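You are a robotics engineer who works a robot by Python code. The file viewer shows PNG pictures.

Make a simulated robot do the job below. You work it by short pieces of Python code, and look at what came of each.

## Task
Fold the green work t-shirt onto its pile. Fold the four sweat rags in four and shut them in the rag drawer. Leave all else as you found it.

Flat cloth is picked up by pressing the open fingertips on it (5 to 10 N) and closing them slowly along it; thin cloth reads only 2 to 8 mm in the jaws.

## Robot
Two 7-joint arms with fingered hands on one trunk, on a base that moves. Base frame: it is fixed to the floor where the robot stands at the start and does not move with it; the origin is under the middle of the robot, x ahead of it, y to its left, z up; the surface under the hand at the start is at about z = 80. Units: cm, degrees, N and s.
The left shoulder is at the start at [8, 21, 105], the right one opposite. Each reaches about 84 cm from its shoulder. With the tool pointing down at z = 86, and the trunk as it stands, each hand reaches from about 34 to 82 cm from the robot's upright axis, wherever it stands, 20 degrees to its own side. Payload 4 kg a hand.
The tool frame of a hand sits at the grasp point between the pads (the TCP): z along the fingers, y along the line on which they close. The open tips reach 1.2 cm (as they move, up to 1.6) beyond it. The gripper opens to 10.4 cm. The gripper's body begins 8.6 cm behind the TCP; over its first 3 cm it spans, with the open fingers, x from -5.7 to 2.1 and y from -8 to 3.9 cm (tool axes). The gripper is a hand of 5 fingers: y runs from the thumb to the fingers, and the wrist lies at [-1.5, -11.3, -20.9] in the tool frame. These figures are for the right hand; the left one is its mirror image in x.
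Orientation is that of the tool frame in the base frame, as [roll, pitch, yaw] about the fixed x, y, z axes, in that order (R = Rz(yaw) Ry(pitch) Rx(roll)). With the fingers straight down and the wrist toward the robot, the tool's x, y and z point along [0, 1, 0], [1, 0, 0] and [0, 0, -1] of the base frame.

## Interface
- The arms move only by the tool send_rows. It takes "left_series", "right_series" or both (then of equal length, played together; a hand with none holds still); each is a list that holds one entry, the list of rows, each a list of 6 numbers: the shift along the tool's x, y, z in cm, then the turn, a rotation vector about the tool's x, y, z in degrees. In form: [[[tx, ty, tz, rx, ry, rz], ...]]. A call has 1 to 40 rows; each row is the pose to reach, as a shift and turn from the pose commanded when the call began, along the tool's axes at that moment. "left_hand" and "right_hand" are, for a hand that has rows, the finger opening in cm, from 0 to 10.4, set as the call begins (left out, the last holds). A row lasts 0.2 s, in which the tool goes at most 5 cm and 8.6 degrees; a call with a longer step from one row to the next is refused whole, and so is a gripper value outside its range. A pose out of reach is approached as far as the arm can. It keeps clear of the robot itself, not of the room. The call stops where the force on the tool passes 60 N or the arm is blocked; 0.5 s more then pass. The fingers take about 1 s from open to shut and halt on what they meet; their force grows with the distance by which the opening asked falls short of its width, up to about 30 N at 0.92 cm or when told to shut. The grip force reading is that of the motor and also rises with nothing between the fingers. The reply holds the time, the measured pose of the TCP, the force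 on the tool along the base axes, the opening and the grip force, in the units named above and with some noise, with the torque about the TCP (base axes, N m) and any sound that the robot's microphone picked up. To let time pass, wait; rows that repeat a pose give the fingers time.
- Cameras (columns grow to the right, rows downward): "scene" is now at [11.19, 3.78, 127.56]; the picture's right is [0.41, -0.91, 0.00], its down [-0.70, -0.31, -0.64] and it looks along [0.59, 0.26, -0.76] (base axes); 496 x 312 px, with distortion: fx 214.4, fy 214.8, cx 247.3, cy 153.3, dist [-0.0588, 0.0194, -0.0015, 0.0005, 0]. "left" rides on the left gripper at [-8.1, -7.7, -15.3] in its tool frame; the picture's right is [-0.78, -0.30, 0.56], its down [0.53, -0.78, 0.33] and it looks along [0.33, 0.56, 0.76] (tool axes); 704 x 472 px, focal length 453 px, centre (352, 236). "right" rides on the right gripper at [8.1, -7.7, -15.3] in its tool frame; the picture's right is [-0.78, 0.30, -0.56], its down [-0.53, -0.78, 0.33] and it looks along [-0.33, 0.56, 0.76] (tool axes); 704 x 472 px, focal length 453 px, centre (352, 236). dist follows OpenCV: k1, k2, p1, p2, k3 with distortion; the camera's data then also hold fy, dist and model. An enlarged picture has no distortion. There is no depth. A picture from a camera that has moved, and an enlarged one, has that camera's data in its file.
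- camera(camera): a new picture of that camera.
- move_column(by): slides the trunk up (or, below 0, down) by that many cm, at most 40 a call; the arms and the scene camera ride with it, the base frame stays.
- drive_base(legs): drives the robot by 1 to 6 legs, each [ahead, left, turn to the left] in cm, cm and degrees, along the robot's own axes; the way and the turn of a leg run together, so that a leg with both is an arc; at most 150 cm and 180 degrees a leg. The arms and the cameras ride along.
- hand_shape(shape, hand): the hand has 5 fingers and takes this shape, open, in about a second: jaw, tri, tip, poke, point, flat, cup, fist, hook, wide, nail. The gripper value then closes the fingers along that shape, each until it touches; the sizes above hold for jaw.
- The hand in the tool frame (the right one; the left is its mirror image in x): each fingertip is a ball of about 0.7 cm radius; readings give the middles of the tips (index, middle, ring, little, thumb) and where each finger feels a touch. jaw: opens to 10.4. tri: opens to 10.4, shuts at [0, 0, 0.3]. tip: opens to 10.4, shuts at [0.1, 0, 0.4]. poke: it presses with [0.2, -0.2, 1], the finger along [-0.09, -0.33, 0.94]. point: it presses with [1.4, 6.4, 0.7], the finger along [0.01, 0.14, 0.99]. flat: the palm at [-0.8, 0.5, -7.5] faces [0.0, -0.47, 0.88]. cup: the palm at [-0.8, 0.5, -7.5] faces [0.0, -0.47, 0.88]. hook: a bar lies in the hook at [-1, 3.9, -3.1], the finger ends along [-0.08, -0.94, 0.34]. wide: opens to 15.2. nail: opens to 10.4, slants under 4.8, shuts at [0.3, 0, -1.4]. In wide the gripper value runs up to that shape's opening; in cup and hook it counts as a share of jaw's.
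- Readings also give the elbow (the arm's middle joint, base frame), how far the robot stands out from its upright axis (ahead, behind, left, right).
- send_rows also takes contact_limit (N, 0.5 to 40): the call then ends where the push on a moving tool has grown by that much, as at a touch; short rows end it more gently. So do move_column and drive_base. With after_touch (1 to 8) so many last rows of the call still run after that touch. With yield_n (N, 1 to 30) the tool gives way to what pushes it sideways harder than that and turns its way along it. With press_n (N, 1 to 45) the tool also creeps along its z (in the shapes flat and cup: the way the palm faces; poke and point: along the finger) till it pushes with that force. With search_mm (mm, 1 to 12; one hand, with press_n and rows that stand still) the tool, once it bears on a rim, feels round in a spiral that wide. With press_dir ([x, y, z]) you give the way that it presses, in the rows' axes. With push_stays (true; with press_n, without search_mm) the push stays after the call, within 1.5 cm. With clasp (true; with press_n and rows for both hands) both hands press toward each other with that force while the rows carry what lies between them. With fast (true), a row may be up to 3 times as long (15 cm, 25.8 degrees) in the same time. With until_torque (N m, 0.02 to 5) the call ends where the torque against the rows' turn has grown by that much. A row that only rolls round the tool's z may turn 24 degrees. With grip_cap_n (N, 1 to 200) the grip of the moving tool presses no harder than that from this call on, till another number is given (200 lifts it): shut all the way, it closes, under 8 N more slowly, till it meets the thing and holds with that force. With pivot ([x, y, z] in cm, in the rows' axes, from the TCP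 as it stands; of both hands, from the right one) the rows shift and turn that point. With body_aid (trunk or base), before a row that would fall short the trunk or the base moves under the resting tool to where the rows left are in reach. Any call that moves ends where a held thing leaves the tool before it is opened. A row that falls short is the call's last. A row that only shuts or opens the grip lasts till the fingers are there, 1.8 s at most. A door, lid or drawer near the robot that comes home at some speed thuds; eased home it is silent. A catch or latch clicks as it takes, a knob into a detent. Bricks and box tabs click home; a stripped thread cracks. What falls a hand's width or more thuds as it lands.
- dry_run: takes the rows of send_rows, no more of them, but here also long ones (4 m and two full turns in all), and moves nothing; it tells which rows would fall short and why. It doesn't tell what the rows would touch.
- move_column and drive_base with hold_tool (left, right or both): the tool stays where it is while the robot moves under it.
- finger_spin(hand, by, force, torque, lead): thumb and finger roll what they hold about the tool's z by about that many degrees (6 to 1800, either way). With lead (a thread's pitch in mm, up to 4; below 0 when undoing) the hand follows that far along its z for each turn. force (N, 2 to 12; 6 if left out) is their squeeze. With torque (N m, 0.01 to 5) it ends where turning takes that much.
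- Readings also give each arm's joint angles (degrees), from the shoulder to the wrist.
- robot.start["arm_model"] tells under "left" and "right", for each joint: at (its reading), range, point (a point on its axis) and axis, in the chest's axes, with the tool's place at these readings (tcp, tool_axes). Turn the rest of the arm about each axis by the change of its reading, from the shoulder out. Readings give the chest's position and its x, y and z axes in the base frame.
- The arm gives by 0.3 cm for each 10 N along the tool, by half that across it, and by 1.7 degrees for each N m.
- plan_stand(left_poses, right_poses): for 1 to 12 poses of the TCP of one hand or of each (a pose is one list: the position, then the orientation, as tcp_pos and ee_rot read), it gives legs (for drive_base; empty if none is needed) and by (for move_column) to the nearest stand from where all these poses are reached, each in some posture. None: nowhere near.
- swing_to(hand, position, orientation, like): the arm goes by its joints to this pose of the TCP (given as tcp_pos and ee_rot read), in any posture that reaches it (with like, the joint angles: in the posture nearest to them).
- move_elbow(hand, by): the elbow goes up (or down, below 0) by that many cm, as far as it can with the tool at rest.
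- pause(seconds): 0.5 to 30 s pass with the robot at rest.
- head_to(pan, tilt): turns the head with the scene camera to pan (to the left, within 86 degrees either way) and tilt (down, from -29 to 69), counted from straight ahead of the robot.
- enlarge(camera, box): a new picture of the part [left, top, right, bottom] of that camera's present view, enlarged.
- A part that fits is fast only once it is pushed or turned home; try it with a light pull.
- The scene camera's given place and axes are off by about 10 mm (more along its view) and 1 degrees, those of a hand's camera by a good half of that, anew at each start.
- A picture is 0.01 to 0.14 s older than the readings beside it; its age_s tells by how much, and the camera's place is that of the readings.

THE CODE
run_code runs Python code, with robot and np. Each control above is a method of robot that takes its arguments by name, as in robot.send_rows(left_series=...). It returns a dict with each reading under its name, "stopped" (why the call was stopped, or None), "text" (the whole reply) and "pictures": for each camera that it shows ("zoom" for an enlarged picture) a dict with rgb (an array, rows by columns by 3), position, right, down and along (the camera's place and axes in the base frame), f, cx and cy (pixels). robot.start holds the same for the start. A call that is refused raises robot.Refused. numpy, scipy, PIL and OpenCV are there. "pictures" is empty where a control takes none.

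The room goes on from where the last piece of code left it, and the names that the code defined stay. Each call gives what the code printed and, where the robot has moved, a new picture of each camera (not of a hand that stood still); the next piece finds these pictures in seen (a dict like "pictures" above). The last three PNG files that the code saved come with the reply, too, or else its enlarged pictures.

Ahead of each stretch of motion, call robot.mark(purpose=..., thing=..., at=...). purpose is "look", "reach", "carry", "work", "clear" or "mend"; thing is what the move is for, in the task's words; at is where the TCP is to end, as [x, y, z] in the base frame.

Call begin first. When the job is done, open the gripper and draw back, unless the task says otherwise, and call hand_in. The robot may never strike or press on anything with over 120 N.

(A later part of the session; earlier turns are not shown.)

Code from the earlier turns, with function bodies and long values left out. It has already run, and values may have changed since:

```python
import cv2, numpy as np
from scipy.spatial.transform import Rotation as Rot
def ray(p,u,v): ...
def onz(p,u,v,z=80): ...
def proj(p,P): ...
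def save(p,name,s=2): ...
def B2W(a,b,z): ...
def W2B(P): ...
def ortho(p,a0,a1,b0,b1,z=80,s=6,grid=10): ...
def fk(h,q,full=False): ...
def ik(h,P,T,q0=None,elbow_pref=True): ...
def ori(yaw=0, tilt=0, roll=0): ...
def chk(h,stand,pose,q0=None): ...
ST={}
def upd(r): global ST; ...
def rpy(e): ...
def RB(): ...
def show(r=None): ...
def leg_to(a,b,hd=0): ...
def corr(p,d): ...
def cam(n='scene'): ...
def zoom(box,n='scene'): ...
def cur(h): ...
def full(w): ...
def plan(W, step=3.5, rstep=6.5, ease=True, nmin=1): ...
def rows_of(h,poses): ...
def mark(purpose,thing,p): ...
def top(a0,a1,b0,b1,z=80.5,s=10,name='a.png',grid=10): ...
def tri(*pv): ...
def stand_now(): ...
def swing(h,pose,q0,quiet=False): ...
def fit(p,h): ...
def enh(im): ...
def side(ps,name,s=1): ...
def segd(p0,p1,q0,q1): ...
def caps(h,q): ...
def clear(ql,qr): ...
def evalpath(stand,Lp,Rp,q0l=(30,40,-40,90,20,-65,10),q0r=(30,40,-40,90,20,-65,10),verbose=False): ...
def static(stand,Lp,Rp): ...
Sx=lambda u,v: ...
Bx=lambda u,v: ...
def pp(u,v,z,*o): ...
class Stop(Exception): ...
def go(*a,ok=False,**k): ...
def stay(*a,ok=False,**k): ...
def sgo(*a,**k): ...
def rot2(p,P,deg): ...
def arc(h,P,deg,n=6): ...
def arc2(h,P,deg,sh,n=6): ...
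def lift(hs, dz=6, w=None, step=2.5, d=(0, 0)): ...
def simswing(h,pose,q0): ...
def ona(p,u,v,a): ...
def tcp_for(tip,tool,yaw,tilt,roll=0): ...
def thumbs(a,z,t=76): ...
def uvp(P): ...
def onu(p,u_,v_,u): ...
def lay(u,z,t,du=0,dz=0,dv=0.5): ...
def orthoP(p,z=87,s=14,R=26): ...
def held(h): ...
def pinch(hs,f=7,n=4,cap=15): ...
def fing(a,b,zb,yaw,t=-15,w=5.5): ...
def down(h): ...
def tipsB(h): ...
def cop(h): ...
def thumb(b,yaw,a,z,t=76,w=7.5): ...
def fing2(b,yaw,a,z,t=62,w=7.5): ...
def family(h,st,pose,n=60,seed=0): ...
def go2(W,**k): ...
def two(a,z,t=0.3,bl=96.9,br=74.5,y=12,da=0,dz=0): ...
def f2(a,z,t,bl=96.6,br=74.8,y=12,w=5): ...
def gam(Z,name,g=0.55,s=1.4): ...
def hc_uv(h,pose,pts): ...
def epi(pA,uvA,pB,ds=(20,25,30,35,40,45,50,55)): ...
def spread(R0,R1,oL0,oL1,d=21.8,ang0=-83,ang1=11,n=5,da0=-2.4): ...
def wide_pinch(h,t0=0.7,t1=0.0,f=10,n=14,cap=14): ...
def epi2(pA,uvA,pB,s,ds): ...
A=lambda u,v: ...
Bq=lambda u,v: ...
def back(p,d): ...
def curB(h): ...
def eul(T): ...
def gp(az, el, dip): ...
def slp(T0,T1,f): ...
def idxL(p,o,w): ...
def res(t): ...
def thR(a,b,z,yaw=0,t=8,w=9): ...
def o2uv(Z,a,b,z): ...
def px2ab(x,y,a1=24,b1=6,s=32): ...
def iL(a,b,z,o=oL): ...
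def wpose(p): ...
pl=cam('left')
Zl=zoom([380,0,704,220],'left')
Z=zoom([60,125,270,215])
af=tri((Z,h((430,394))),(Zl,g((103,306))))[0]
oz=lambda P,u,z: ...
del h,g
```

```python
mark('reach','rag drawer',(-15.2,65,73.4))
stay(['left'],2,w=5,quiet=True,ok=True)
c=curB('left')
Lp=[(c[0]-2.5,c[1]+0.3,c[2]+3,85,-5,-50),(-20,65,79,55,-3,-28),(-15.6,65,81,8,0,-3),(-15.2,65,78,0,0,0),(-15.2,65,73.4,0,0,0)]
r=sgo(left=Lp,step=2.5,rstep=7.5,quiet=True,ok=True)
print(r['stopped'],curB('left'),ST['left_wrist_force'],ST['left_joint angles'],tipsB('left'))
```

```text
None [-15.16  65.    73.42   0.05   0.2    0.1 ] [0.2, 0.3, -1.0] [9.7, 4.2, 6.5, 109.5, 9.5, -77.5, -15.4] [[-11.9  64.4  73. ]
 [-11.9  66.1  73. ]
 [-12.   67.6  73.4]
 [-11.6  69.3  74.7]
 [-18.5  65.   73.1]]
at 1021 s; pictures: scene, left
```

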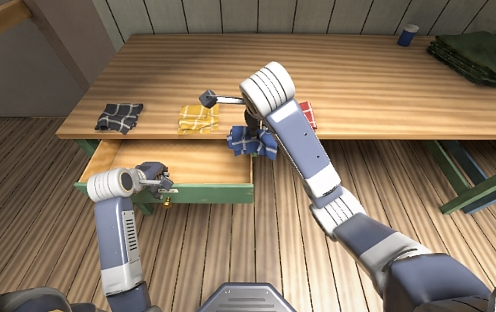

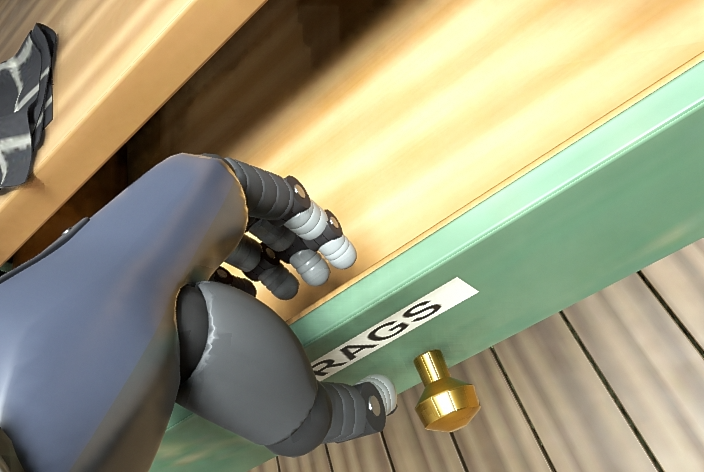

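```python
mark('work','rag drawer',(-25.5,65,73.4))
r=sgo(left=[(-25.5,65,73.4,0,0,0)],step=1.2,quiet=True,ok=True,contact_limit=14)
print(r['stopped'],curB('left'),ST['left_wrist_force'],tipsB('left'),ST['left_touch'])
Z=zoom([40,110,280,250]);save(Z,'a.png',2)
```

```text
None [-25.44  64.99  73.44   0.05   0.2    0.1 ] [5.9, 1.7, 0.0] [[-22.2  64.4  73.1]
 [-22.2  66.   73.1]
 [-22.2  67.8  73.4]
 [-21.9  69.3  74.7]
 [-28.8  65.   73.1]] [[-0.58, 2.68, 0.39], [1.01, 2.72, 0.44], [2.8, 2.63, 0.01], None, None]
at 1026 s; pictures: scene, left, a.png
```

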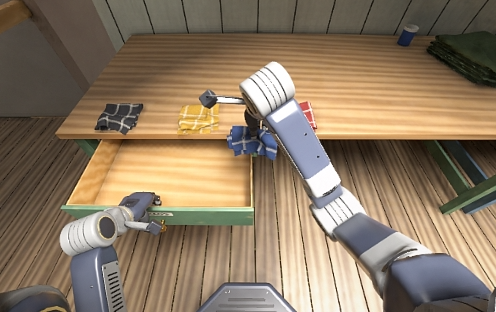

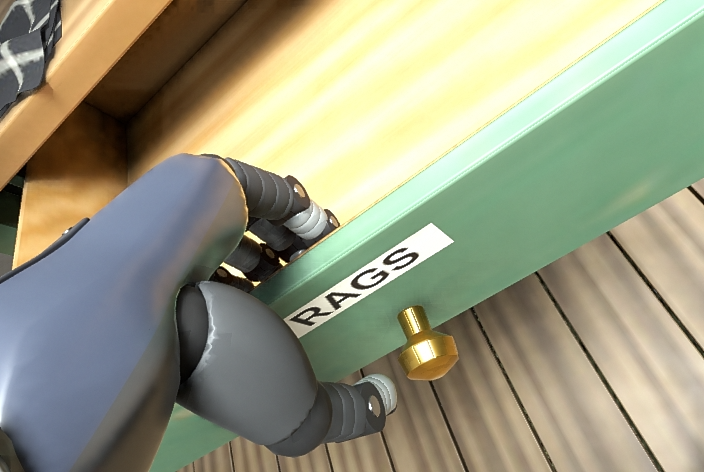

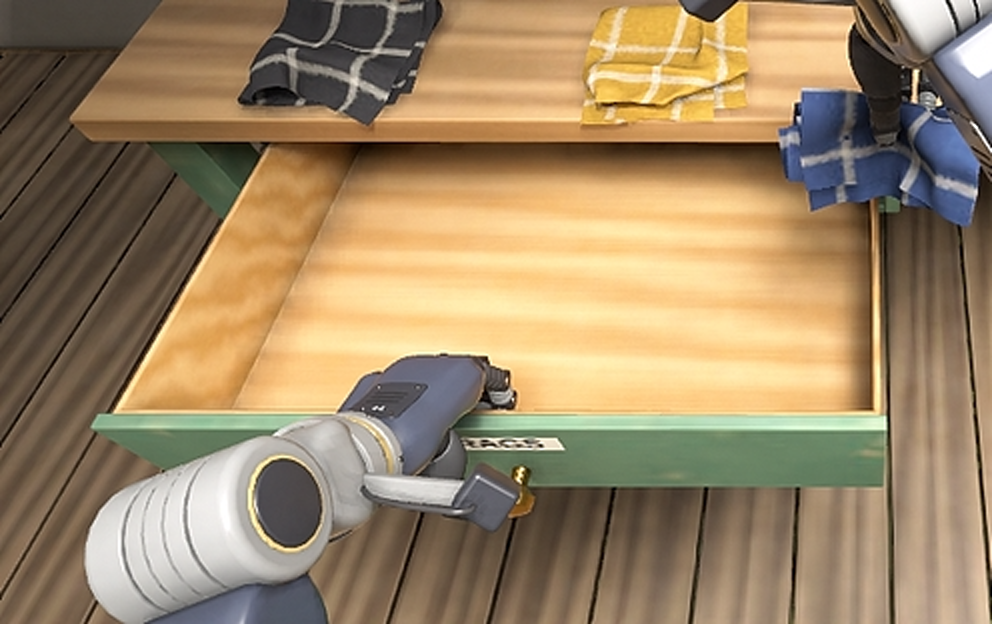

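```python
mark('carry','blue sweat rag',(-6.5,45.8,66.5))
sgo(left=[(-24.5,65,77.5,0,0,0),(-22,69,85,0,5,0),(-17,76,89,-15,15,0)],right=[(-8,40,91,0,0,0),(-7,45,87,0,0,0),(-6.8,45.8,75,0,0.4,0)],step=2.5,quiet=True,ok=True)
r=sgo(right=[(-6.8,45.8,68,0,0.4,0)],step=1.2,quiet=True,ok=True,contact_limit=5)
print(r['stopped'],curB('right'),held('right'),ST['right_wrist_force'])
Z=zoom([180,130,280,215]);side([cam('right'),Z],'a.png',1.2)
```

```text
None [-6.83 45.77 67.77  0.15  0.4   0.  ] 1.66 [-0.1, -0.2, 0.2]
x offsets [   0  704 1200]
at 1033 s; pictures: scene, right, left, a.png
```

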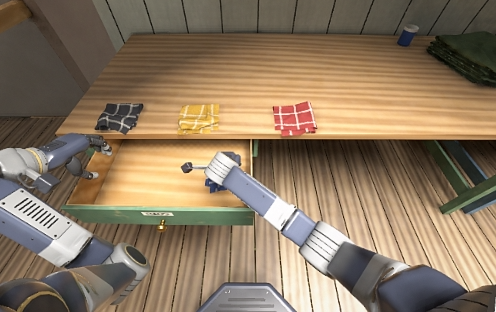

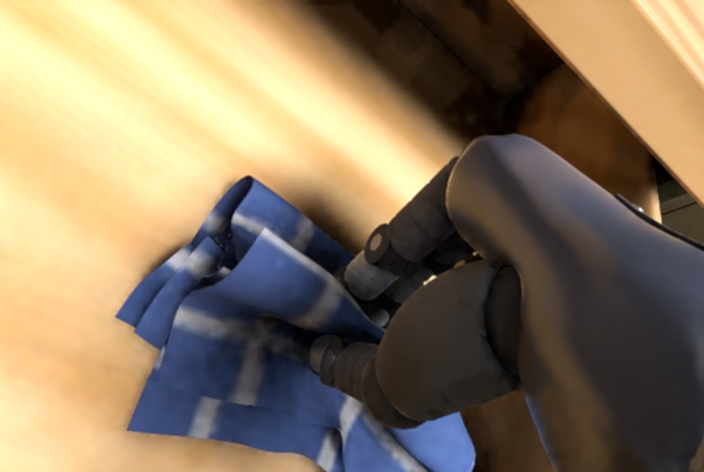

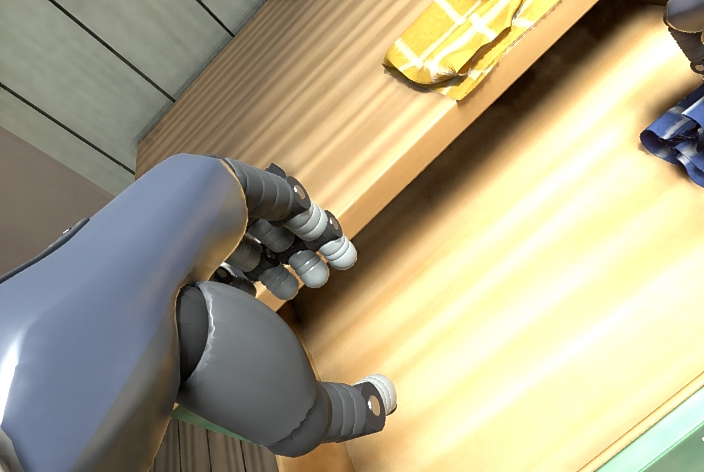

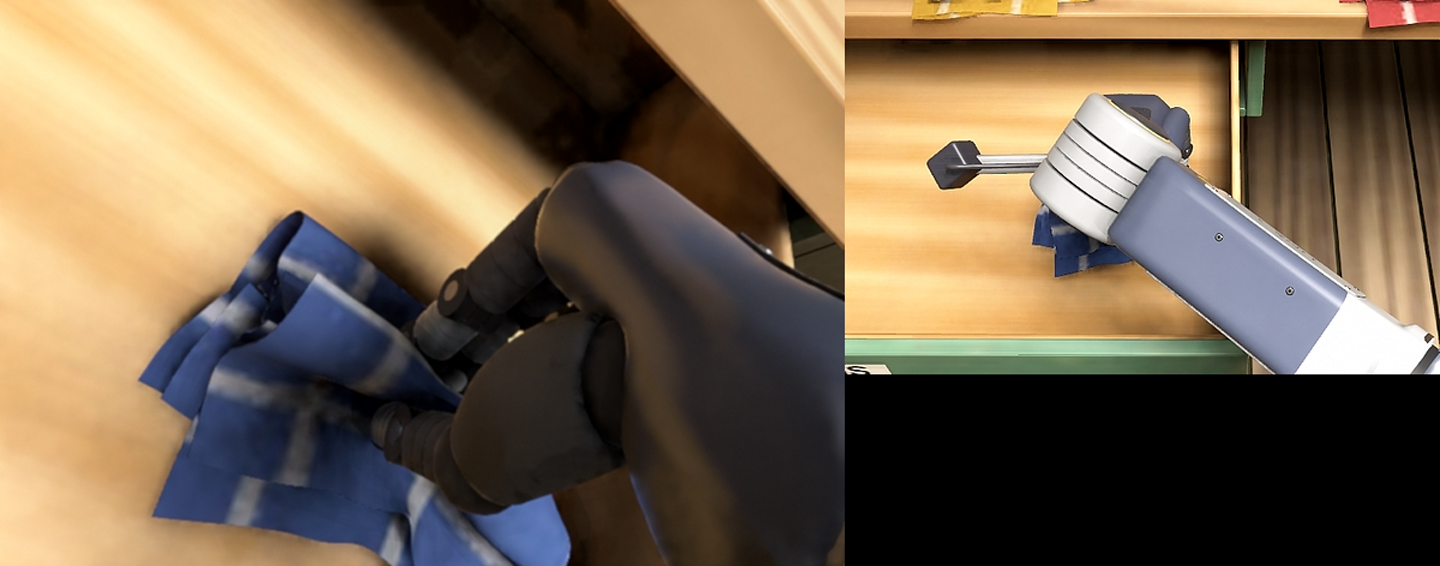

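```python
r=go(right=[(-6.8,45.8,65.2,0,0.4,0)],step=0.5,quiet=True,ok=True,contact_limit=3)
stay(['right'],3,press_n=7,quiet=True,ok=True);print(curB('right'),cop('right'))
for w in(2.5,4.8,7):
    stay(['right'],3,w=w,press_n=7,quiet=True,ok=True);print(w,held('right'),curB('right')[2],cop('right'))
save(cam('right'),'a.png',1.3)
```

```text
t 1033.9 stop stopped in row 4 (right hand): the force on the tool changed by as much as was asked; the commanded pose now lies on the row's line, as far along as the tool got | base [-60.37  37.91] hd 0.2 chest z 110.66
  left [-17.19  76.12  88.84] F [-1.07  0.27  0.  ] w 4.97 g 0.0 q [  30.   28.   23.  111.   39. -109.  -45.] el [-42.  65.  83.]
  right [-6.74 45.85 67.4 ] F [-0.13 -0.38  1.4 ] w 0.01 g 8.9 q [-17.  35. -38.  63. -10. -69.  55.] el [-37.  20.  85.]
  >> right joints allow a turn about the tool's z of: [60.0, -110.0]
  >> stopped in row 4 (right hand): the force on the tool changed by as much as was asked; the commanded pose now lies on the row's line, as far along as the tool got
[-6.88 45.85 67.04  0.15  0.7   0.1 ] (array([ 0.2, -0.6]), np.float64(6.1))
2.5 2.84 66.75510507851646 (array([-0.7,  1. ]), np.float64(3.5))
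4.8 4.99 66.79573780881537 (array([-0.5, -1.7]), np.float64(6.8))
7 7.94 66.65796283802429 (array([ 0.2, -4.7]), np.float64(7.4))
at 1040 s; pictures: scene, right, a.png
```

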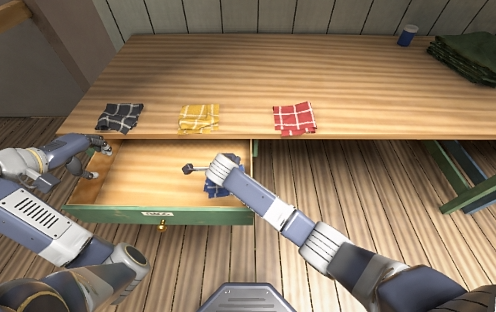

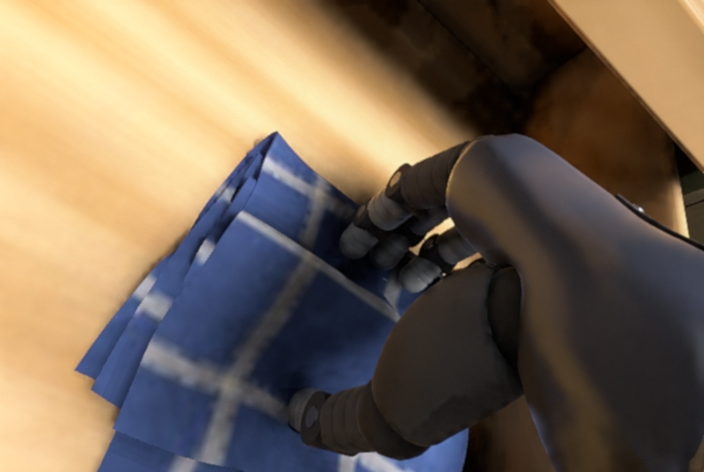

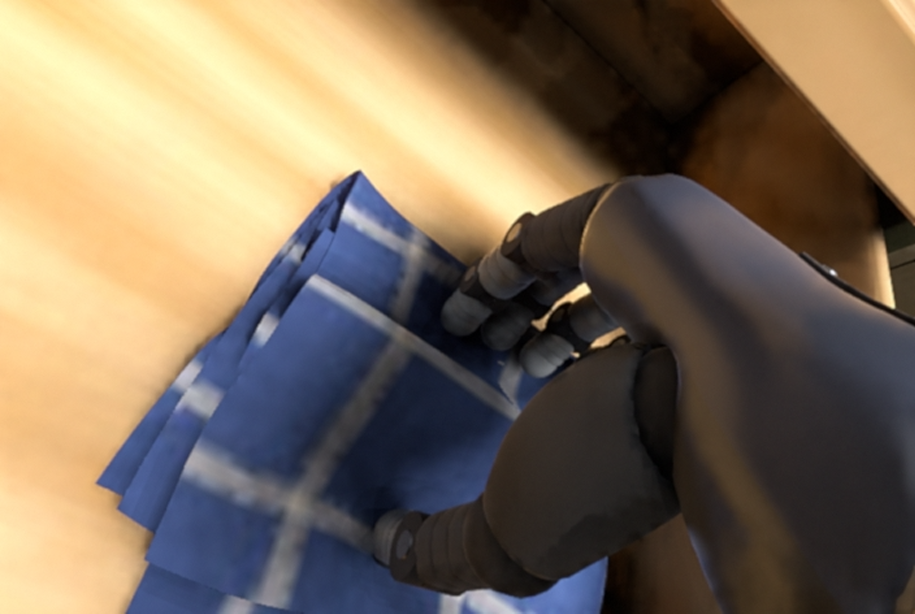

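```python
mark('clear','blue sweat rag',(-7,32,90))
lift(['right'],2.5,step=1.3)
sgo(right=[(-9,45.8,76,0,0.5,0),(-9,42,85,0,0.5,0),(-6,27,90,0,0.5,0)],step=3,quiet=True,ok=True)
Z=top(-4,22,10,32,z=80.4,s=30,grid=5,name='a.png')
Z=top(-24,8,34,66,z=66.2,s=22,grid=5,name='b.png')
```

```text
at 1045 s; pictures: scene, right, a.png, b.png
```

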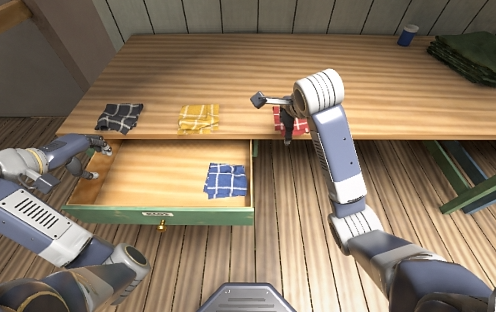

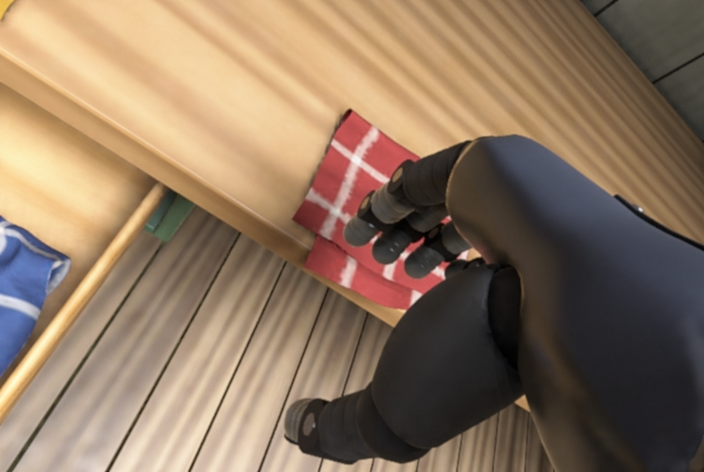

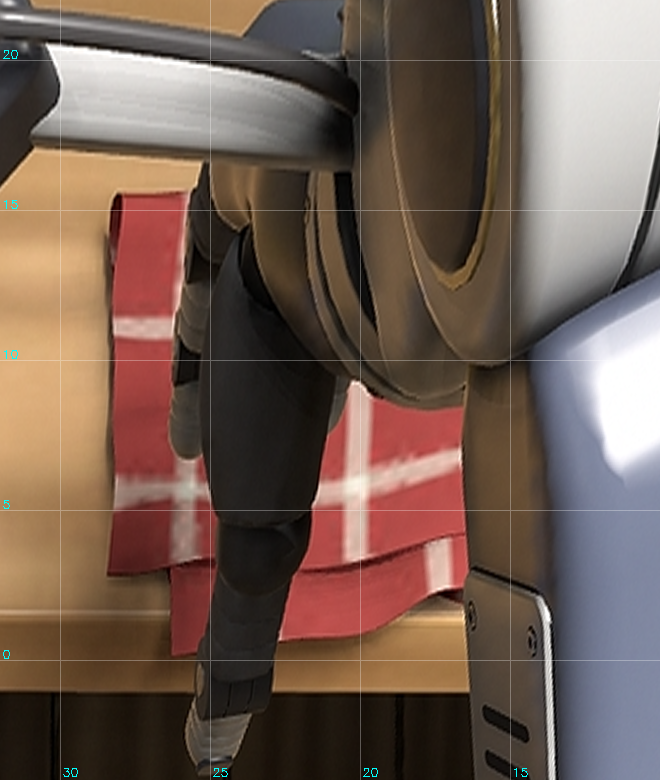

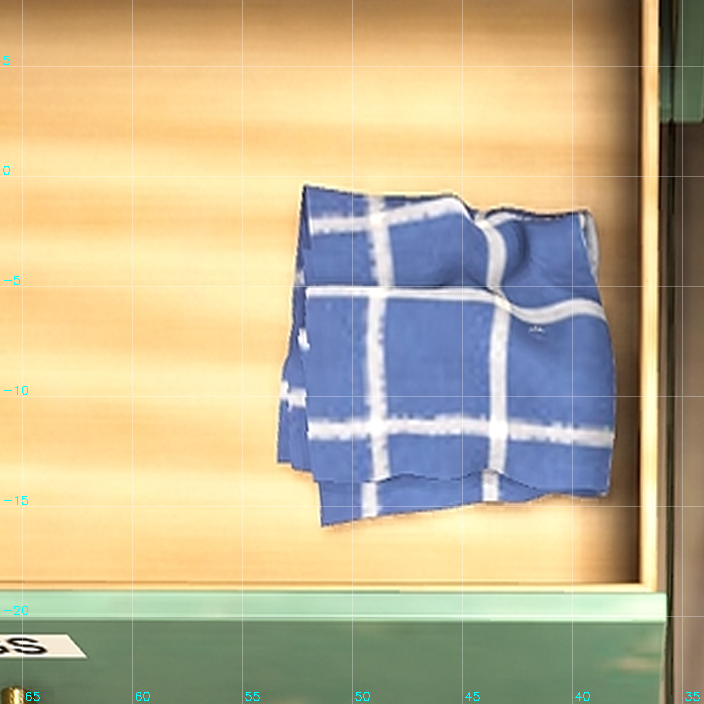

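```python
PR=(9.6,21.5)
mark('reach','red sweat rag',(*PR,81))
sgo(right=[(4,23,88,0,0.6,0),(*PR,84.5,2,0.7,0),(*PR,82.2,2,0.7,0)],rh=7,step=2.5,quiet=True,ok=True)
stay(['right'],5,press_n=9,quiet=True);print(curB('right'),cop('right'),tipsB('right'))
Z=top(-4,22,10,32,z=80.4,s=30,grid=5,name='a.png')
```

```text
[ 9.59 21.36 81.13  1.85  0.8  -0.1 ] (array([-0.3, -3.5]), np.float64(9.9)) [[13.8 22.2 80.7]
 [13.7 20.4 80.8]
 [13.9 18.7 81.2]
 [14.  17.2 82.4]
 [ 5.2 21.3 80.8]]
at 1049 s; pictures: scene, right, a.png
```

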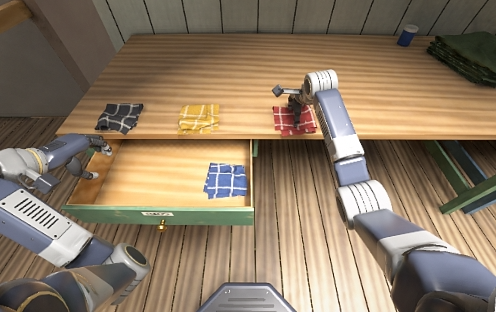

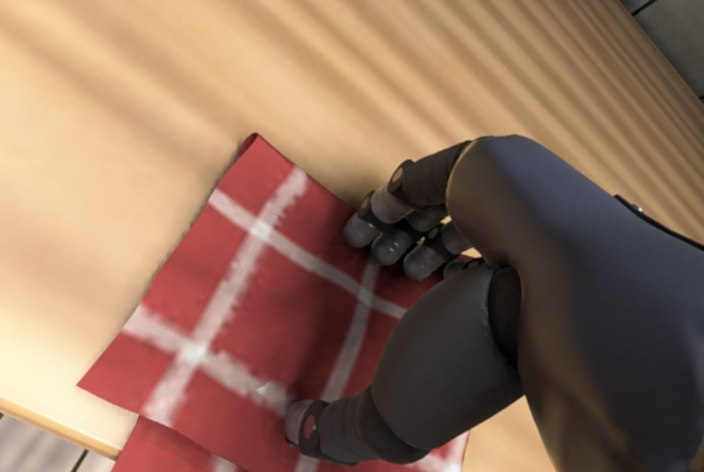

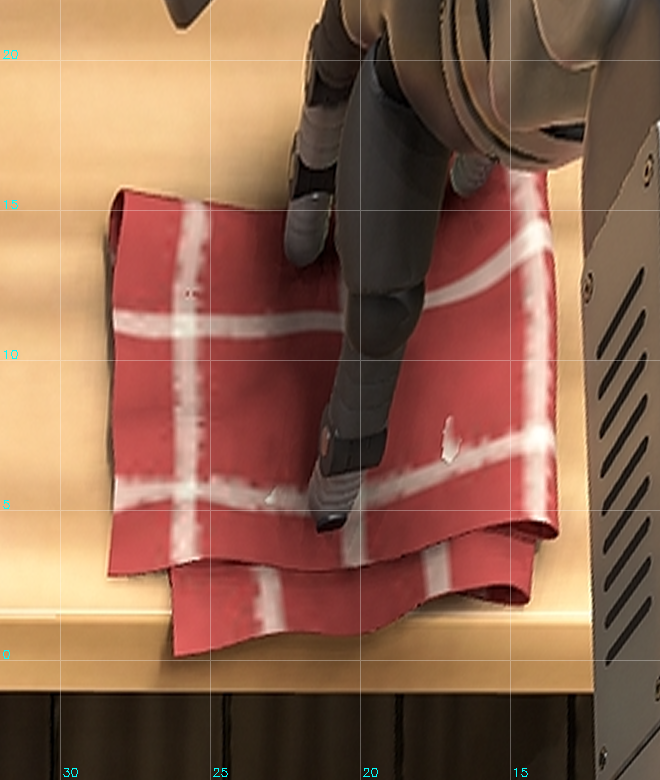

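```python
def tilt_by(h,dt,f=9,n=3):
    c=curB(h);D=ori(c[3],0,0).T@ori(c[3],dt,0);v=[float(x) for x in Rot.from_matrix(D).as_rotvec(degrees=True)]
    return upd(robot.send_rows(**{h+'_series':[[[0,0,0,*v]]*n]},press_n=f))
tilt_by('right',-0.6);print(cop('right'))
wide_pinch('right',t0=0.2,t1=0,f=9,cap=8.5)
mark('carry','red sweat rag',(-12,59,66.7))
lift(['right'],6.5,step=1.3)
print(held('right'),curB('right'))
Z=zoom([255,75,335,145]);side([cam('right'),Z],'a.png',1.2)
```

```text
(array([-0.4, -1.2]), np.float64(10.6))
None gap 2.5 7.6 (array([0.3, 1.2]), np.float64(9.7))
gap 2.0 8.7
1.66 [ 9.75 21.21 87.06  1.95 -0.1  -0.1 ]
x offsets [   0  704 1200]
at 1056 s; pictures: scene, right, a.png
```

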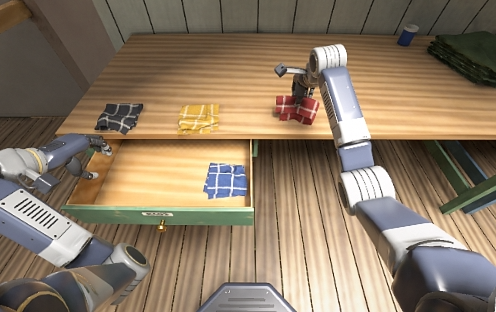

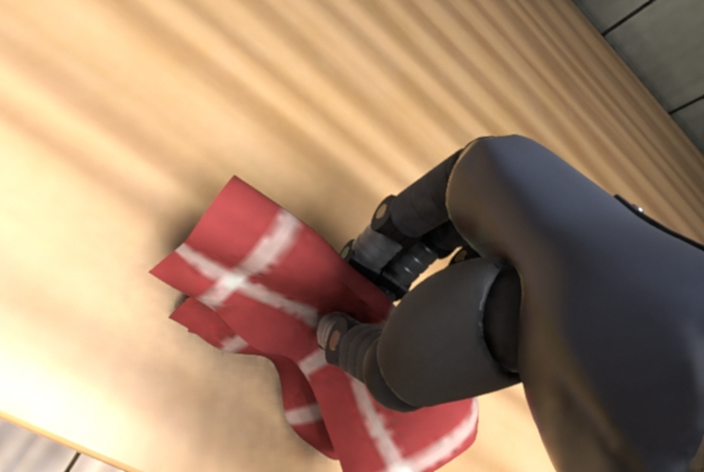

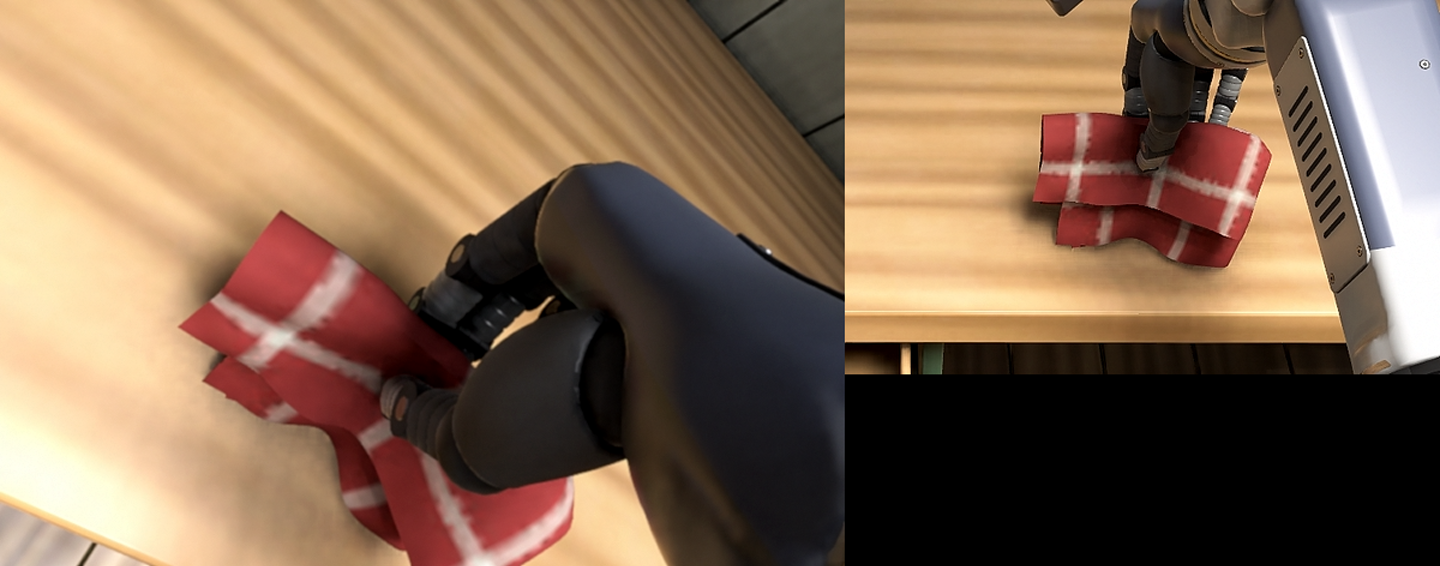

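```python
sgo(right=[(9.5,22,90.5,2,0,0),(8,30,93,2,0,0)],step=2,quiet=True,ok=True)
print(held('right'))
Z=zoom([230,65,320,145]);side([cam('right'),Z],'a.png',1.2)
st=stand_now()
print(evalpath(st,[tuple(curB('left'))]*4,[(-5,45,92,3,0,0),(-12,58.5,88,5,0,0),(-12,58.8,75,5,0,0),(-12,58.8,66.7,5,0,0)],ST['left_joint angles'],ST['right_joint angles']))
```

```text
1.66
x offsets [   0  704 1200]
[0.  7.  5.  5.5]
at 1059 s; pictures: scene, right, a.png
```

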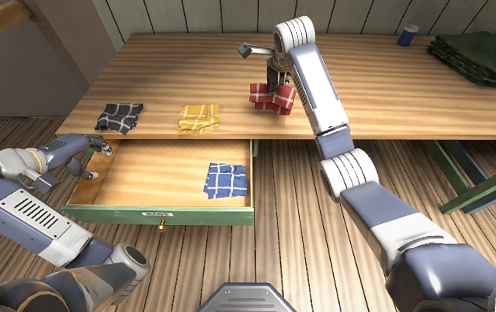

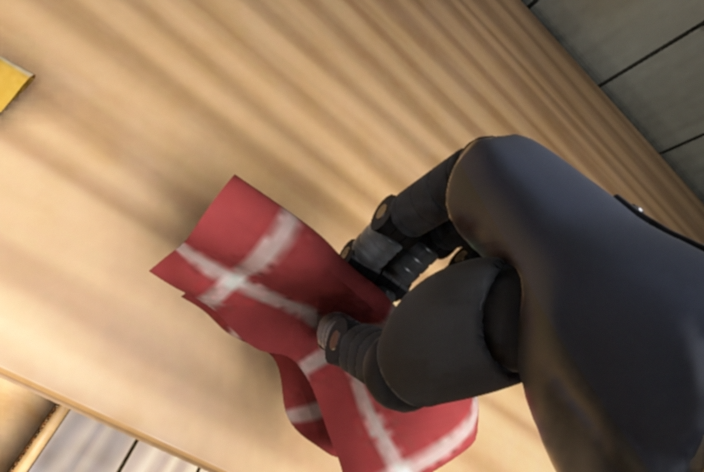

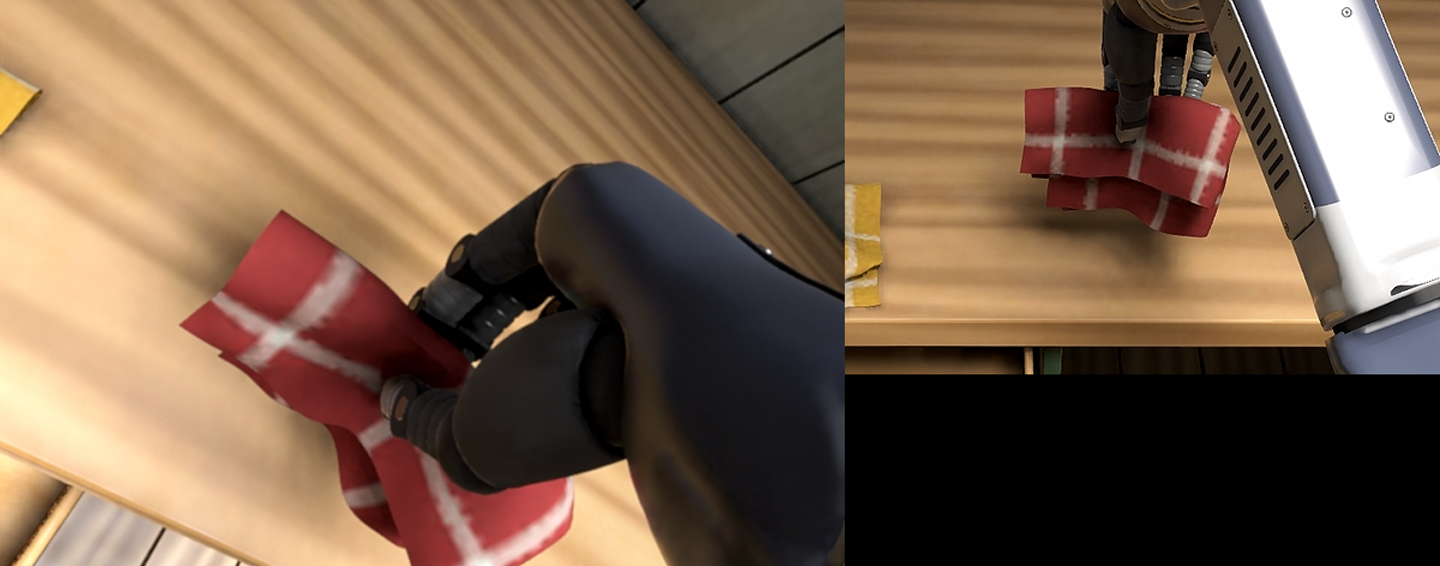

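```python
cl=curB('left')
sgo(right=[(-6,48,92,2,0,0),(-13,58.6,85,2,0.3,0),(-13.5,59,75,2,0.3,0)],left=[(-16,79,91,-15,15,0),(-15,81,92,-15,15,0),(-15,82,92,-15,15,0)],step=3,quiet=True,ok=True)
r=sgo(right=[(-12.5,59,72,2,0.3,0),(-9.8,59,68.8,2,0.3,0),(-9,59,67.7,2,0.3,0)],step=1.1,quiet=True,ok=True)
print(r['stopped'],curB('right'),held('right'),ST['right_wrist_force'])
Z=zoom([140,130,260,215]);side([cam('right'),Z],'a.png',1.2)
```

```text
None [-8.9  59.14 67.82  1.75  0.5   0.2 ] 1.66 [-0.5, -0.3, 3.4]
x offsets [   0  704 1200]
at 1065 s; pictures: scene, right, left, a.png
```

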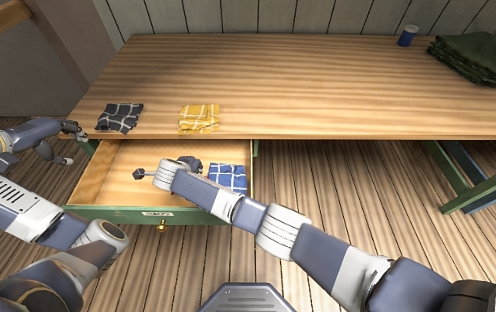

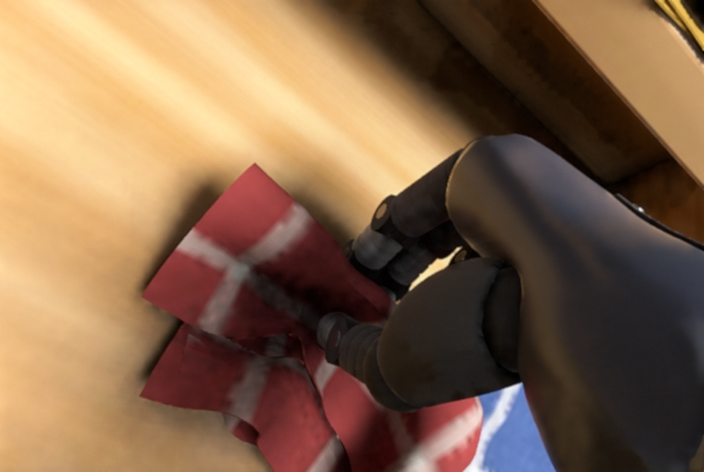

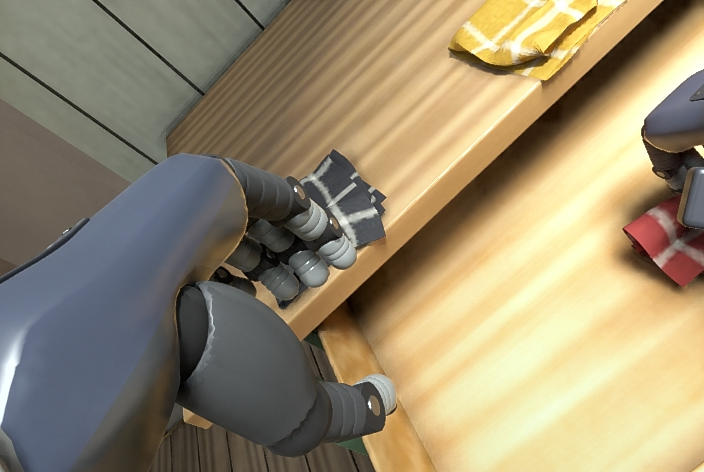

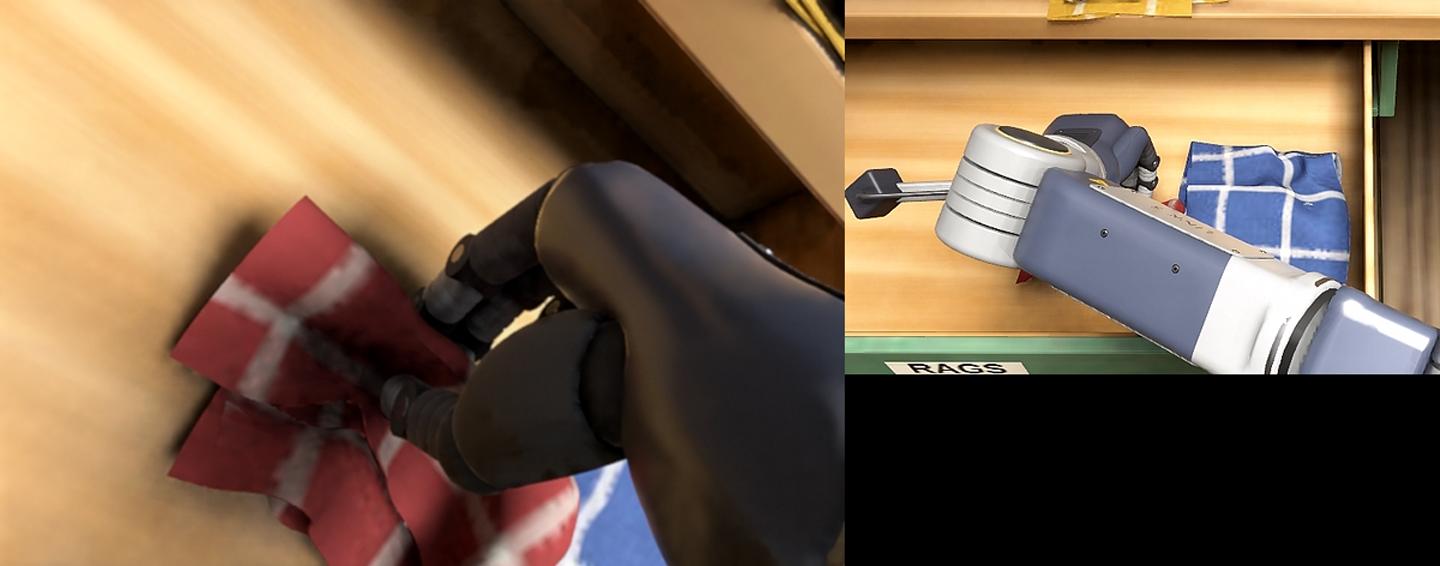

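```python
Zr=zoom([130,230,420,472],'right');gam(Zr,'b.png',0.5,1.3)
stay(['right'],4,press_n=7,quiet=True,ok=True);print(curB('right'),cop('right'),ST['right_touch'])
for w in(2.5,4.8,7.3):
    stay(['right'],3,w=w,press_n=7,quiet=True,ok=True);print(w,held('right'),curB('right')[2],cop('right'))
gam(cam('right'),'a.png',0.6,1.3)
```

```text
[-8.98 59.13 67.59  1.75  0.6   0.3 ] (array([-0. , -0.4]), np.float64(6.1)) [None, None, None, None, [0.16, -1.29, 1.29]]
2.5 3.23 66.9439238458356 (array([ 0.4, -2.8]), np.float64(3.2))
4.8 6.48 66.90703930614616 (array([-0.1, -3.9]), np.float64(6.1))
7.3 9.18 66.51504105175049 (array([-0. , -4.7]), np.float64(7.5))
at 1072 s; pictures: scene, right, b.png, a.png
```

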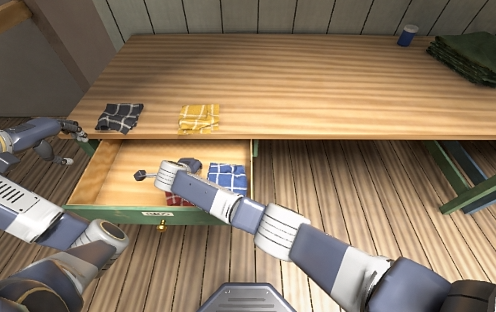

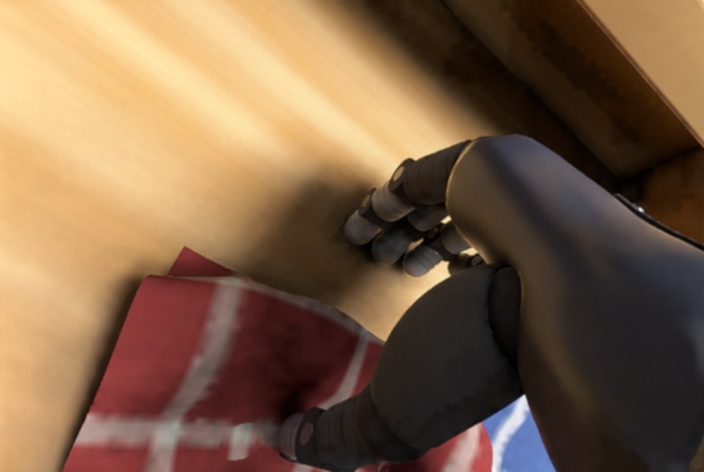

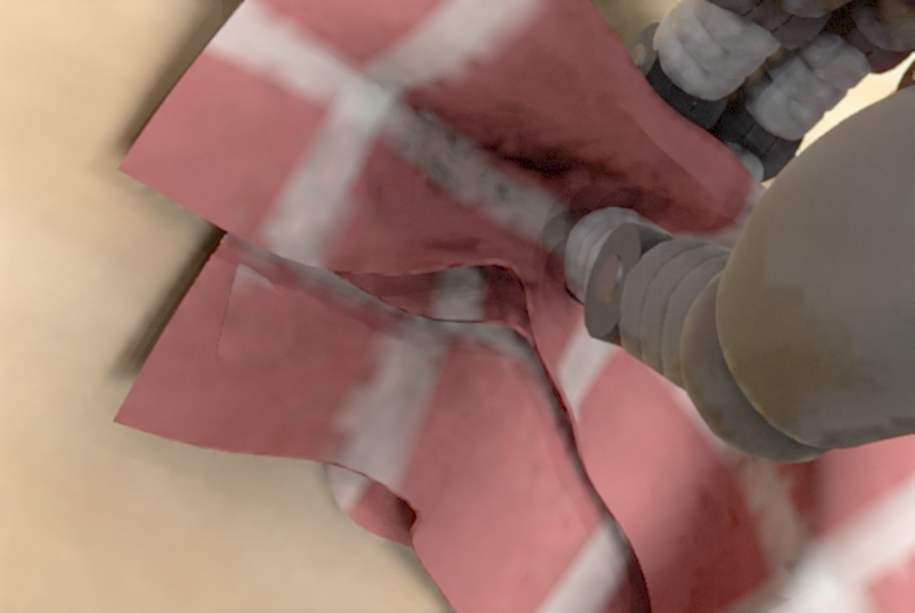

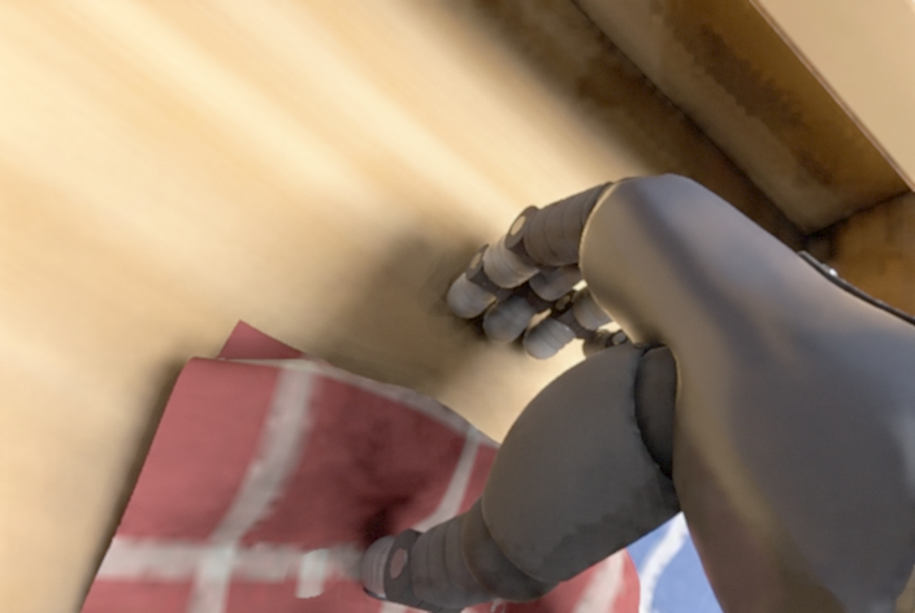

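```python
mark('clear','red sweat rag',(-9,48,84))
lift(['right'],3,step=1.3)
sgo(right=[(-9,58,77,2,0.5,0),(-8,46,85,2,0.5,0)],step=3,quiet=True,ok=True)
Z=top(-24,4,44,74,z=66.4,s=26,grid=5,name='a.png')
pl=cam('left');pr=cam('right');print(proj(pl,[B2W(-13,59,66.5)]),proj(pr,[B2W(-13,59,66.5)]))
```

```text
[[778.27 229.91]] [[-33.24 344.31]]
at 1075 s; pictures: scene, right, a.png
```

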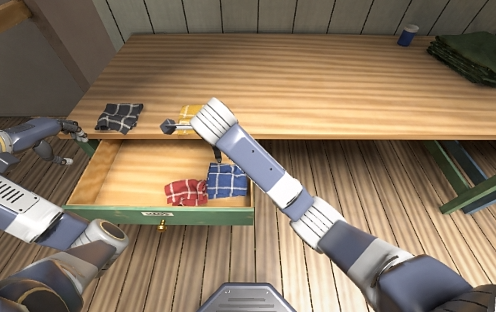

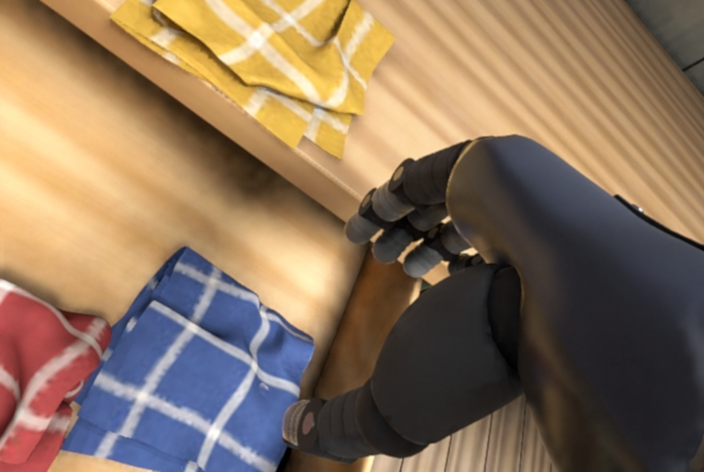

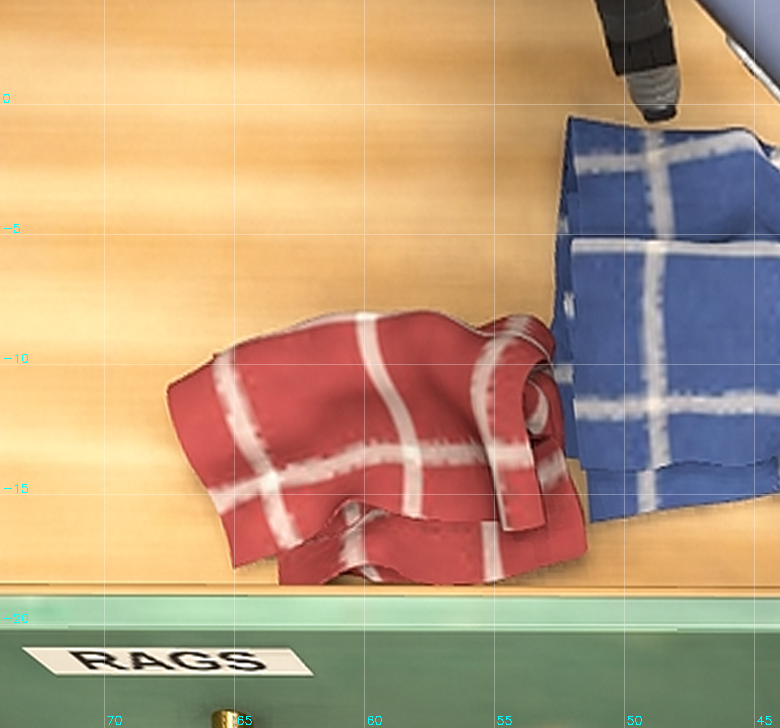

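```python
Zr=zoom([0,260,170,472],'right');gam(Zr,'a.png',0.6,1.5)
Z=zoom([160,170,215,212]);gam(Z,'b.png',0.7,2)
print(curB('left'),ST['left_joint angles'])
for o in[(-30,15,0),(-50,20,0),(-70,20,0)]:
    print(o,hc_uv('left',(-8,76,82,*o),[(-10,59,67),(-10,66,67),(-10,52,67)]))
```

```text
[-15.09  82.05  92.16 -15.15  14.9   -0.2 ] [36.1, 40.9, 21.6, 98.5, 37.0, -111.8, -48.2]
(-30, 15, 0) (array([[693., 208.,  27.],
       [628., 301.,  27.],
       [754., 118.,  28.]]), array([-22.,  75.,  95.]))
(-50, 20, 0) (array([[611., 209.,  32.],
       [588., 296.,  29.],
       [630., 136.,  34.]]), array([-22.,  80.,  94.]))
(-70, 20, 0) (array([[528., 216.,  36.],
       [535., 290.,  32.],
       [524., 158.,  40.]]), array([-20.,  85.,  94.]))
at 1075 s; pictures: a.png, b.png
```

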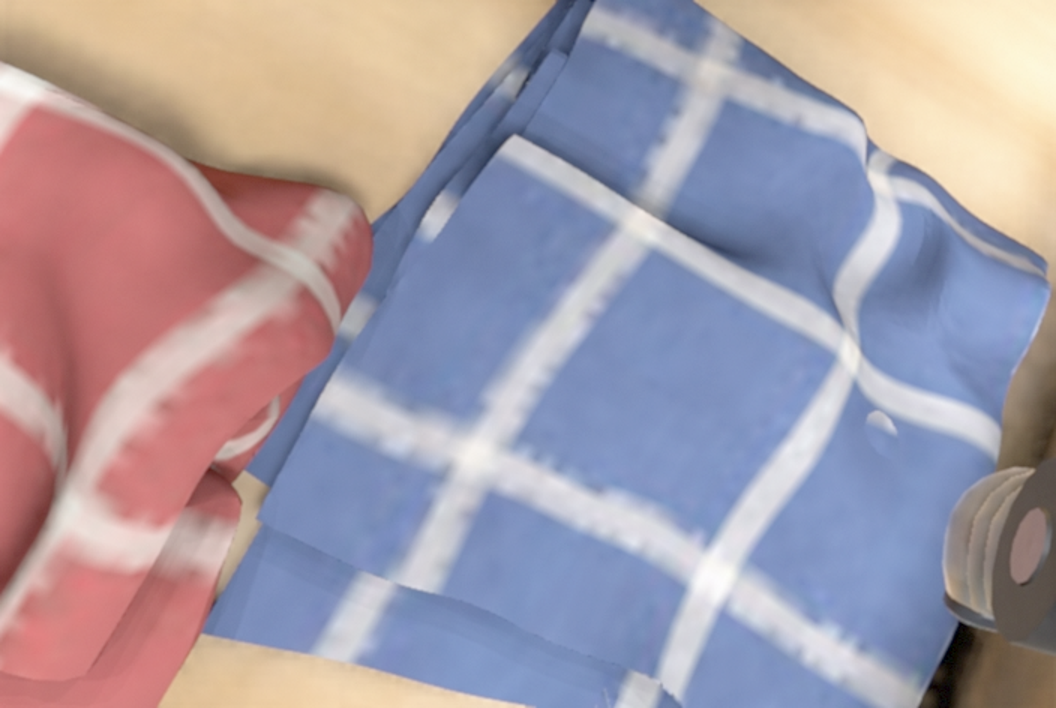

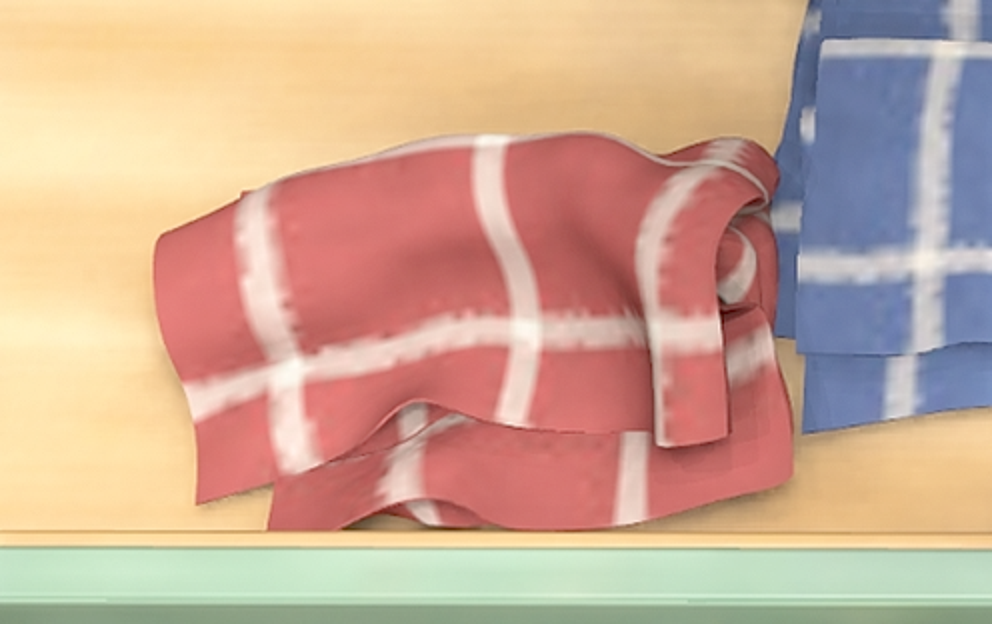

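```python
for s_,r_ in[((490,143),(10,88)),((715,168),(288,262)),((660,330),(75,510)),((735,143),(338,203)),((728,437),(88,672)),((775,350),(235,545))]:
    print(np.round(tri((Z,np.array(s_)/2),(Zr,np.array(r_)/1.5)),1))
```

```text
[-9.8 59.1 68.9  0.1]
[-10.2  53.8  68.3   0.1]
[-15.1  54.2  69.4   0.1]
[-8.5 53.8 66.7  0.1]
[-17.   52.7  67.9   0. ]
[-14.5  51.9  67.5   0. ]
at 1075 s; pictures: none, as the robot has not moved
```

```python
PR=(-14.3,59.2)
mark('mend','red sweat rag',(*PR,66.7))
sgo(right=[(-11,53,83,45,0.4,0),(*PR,77,90,0.3,0),(*PR,70.5,90,0.3,0)],rh=6,step=2.5,rstep=8,quiet=True,ok=True)
r=go(right=[(*PR,67.2,90,0.3,0)],step=0.8,quiet=True,ok=True)
stay(['right'],4,press_n=9,quiet=True,ok=True);print(curB('right'),cop('right'),tipsB('right'))
Z=zoom([150,160,225,215]);gam(Z,'b.png',0.7,2);gam(cam('right'),'a.png',0.6,1.2)
```

```text
[-14.35  59.28  66.72  90.35   0.3   -0.3 ] (array([ 0.3, -1.4]), np.float64(9.0)) [[-15.   63.   66.3]
 [-13.4  62.9  66.3]
 [-11.7  63.1  66.8]
 [-10.2  63.3  68. ]
 [-14.3  55.3  66.4]]
at 1082 s; pictures: scene, right, b.png, a.png
```

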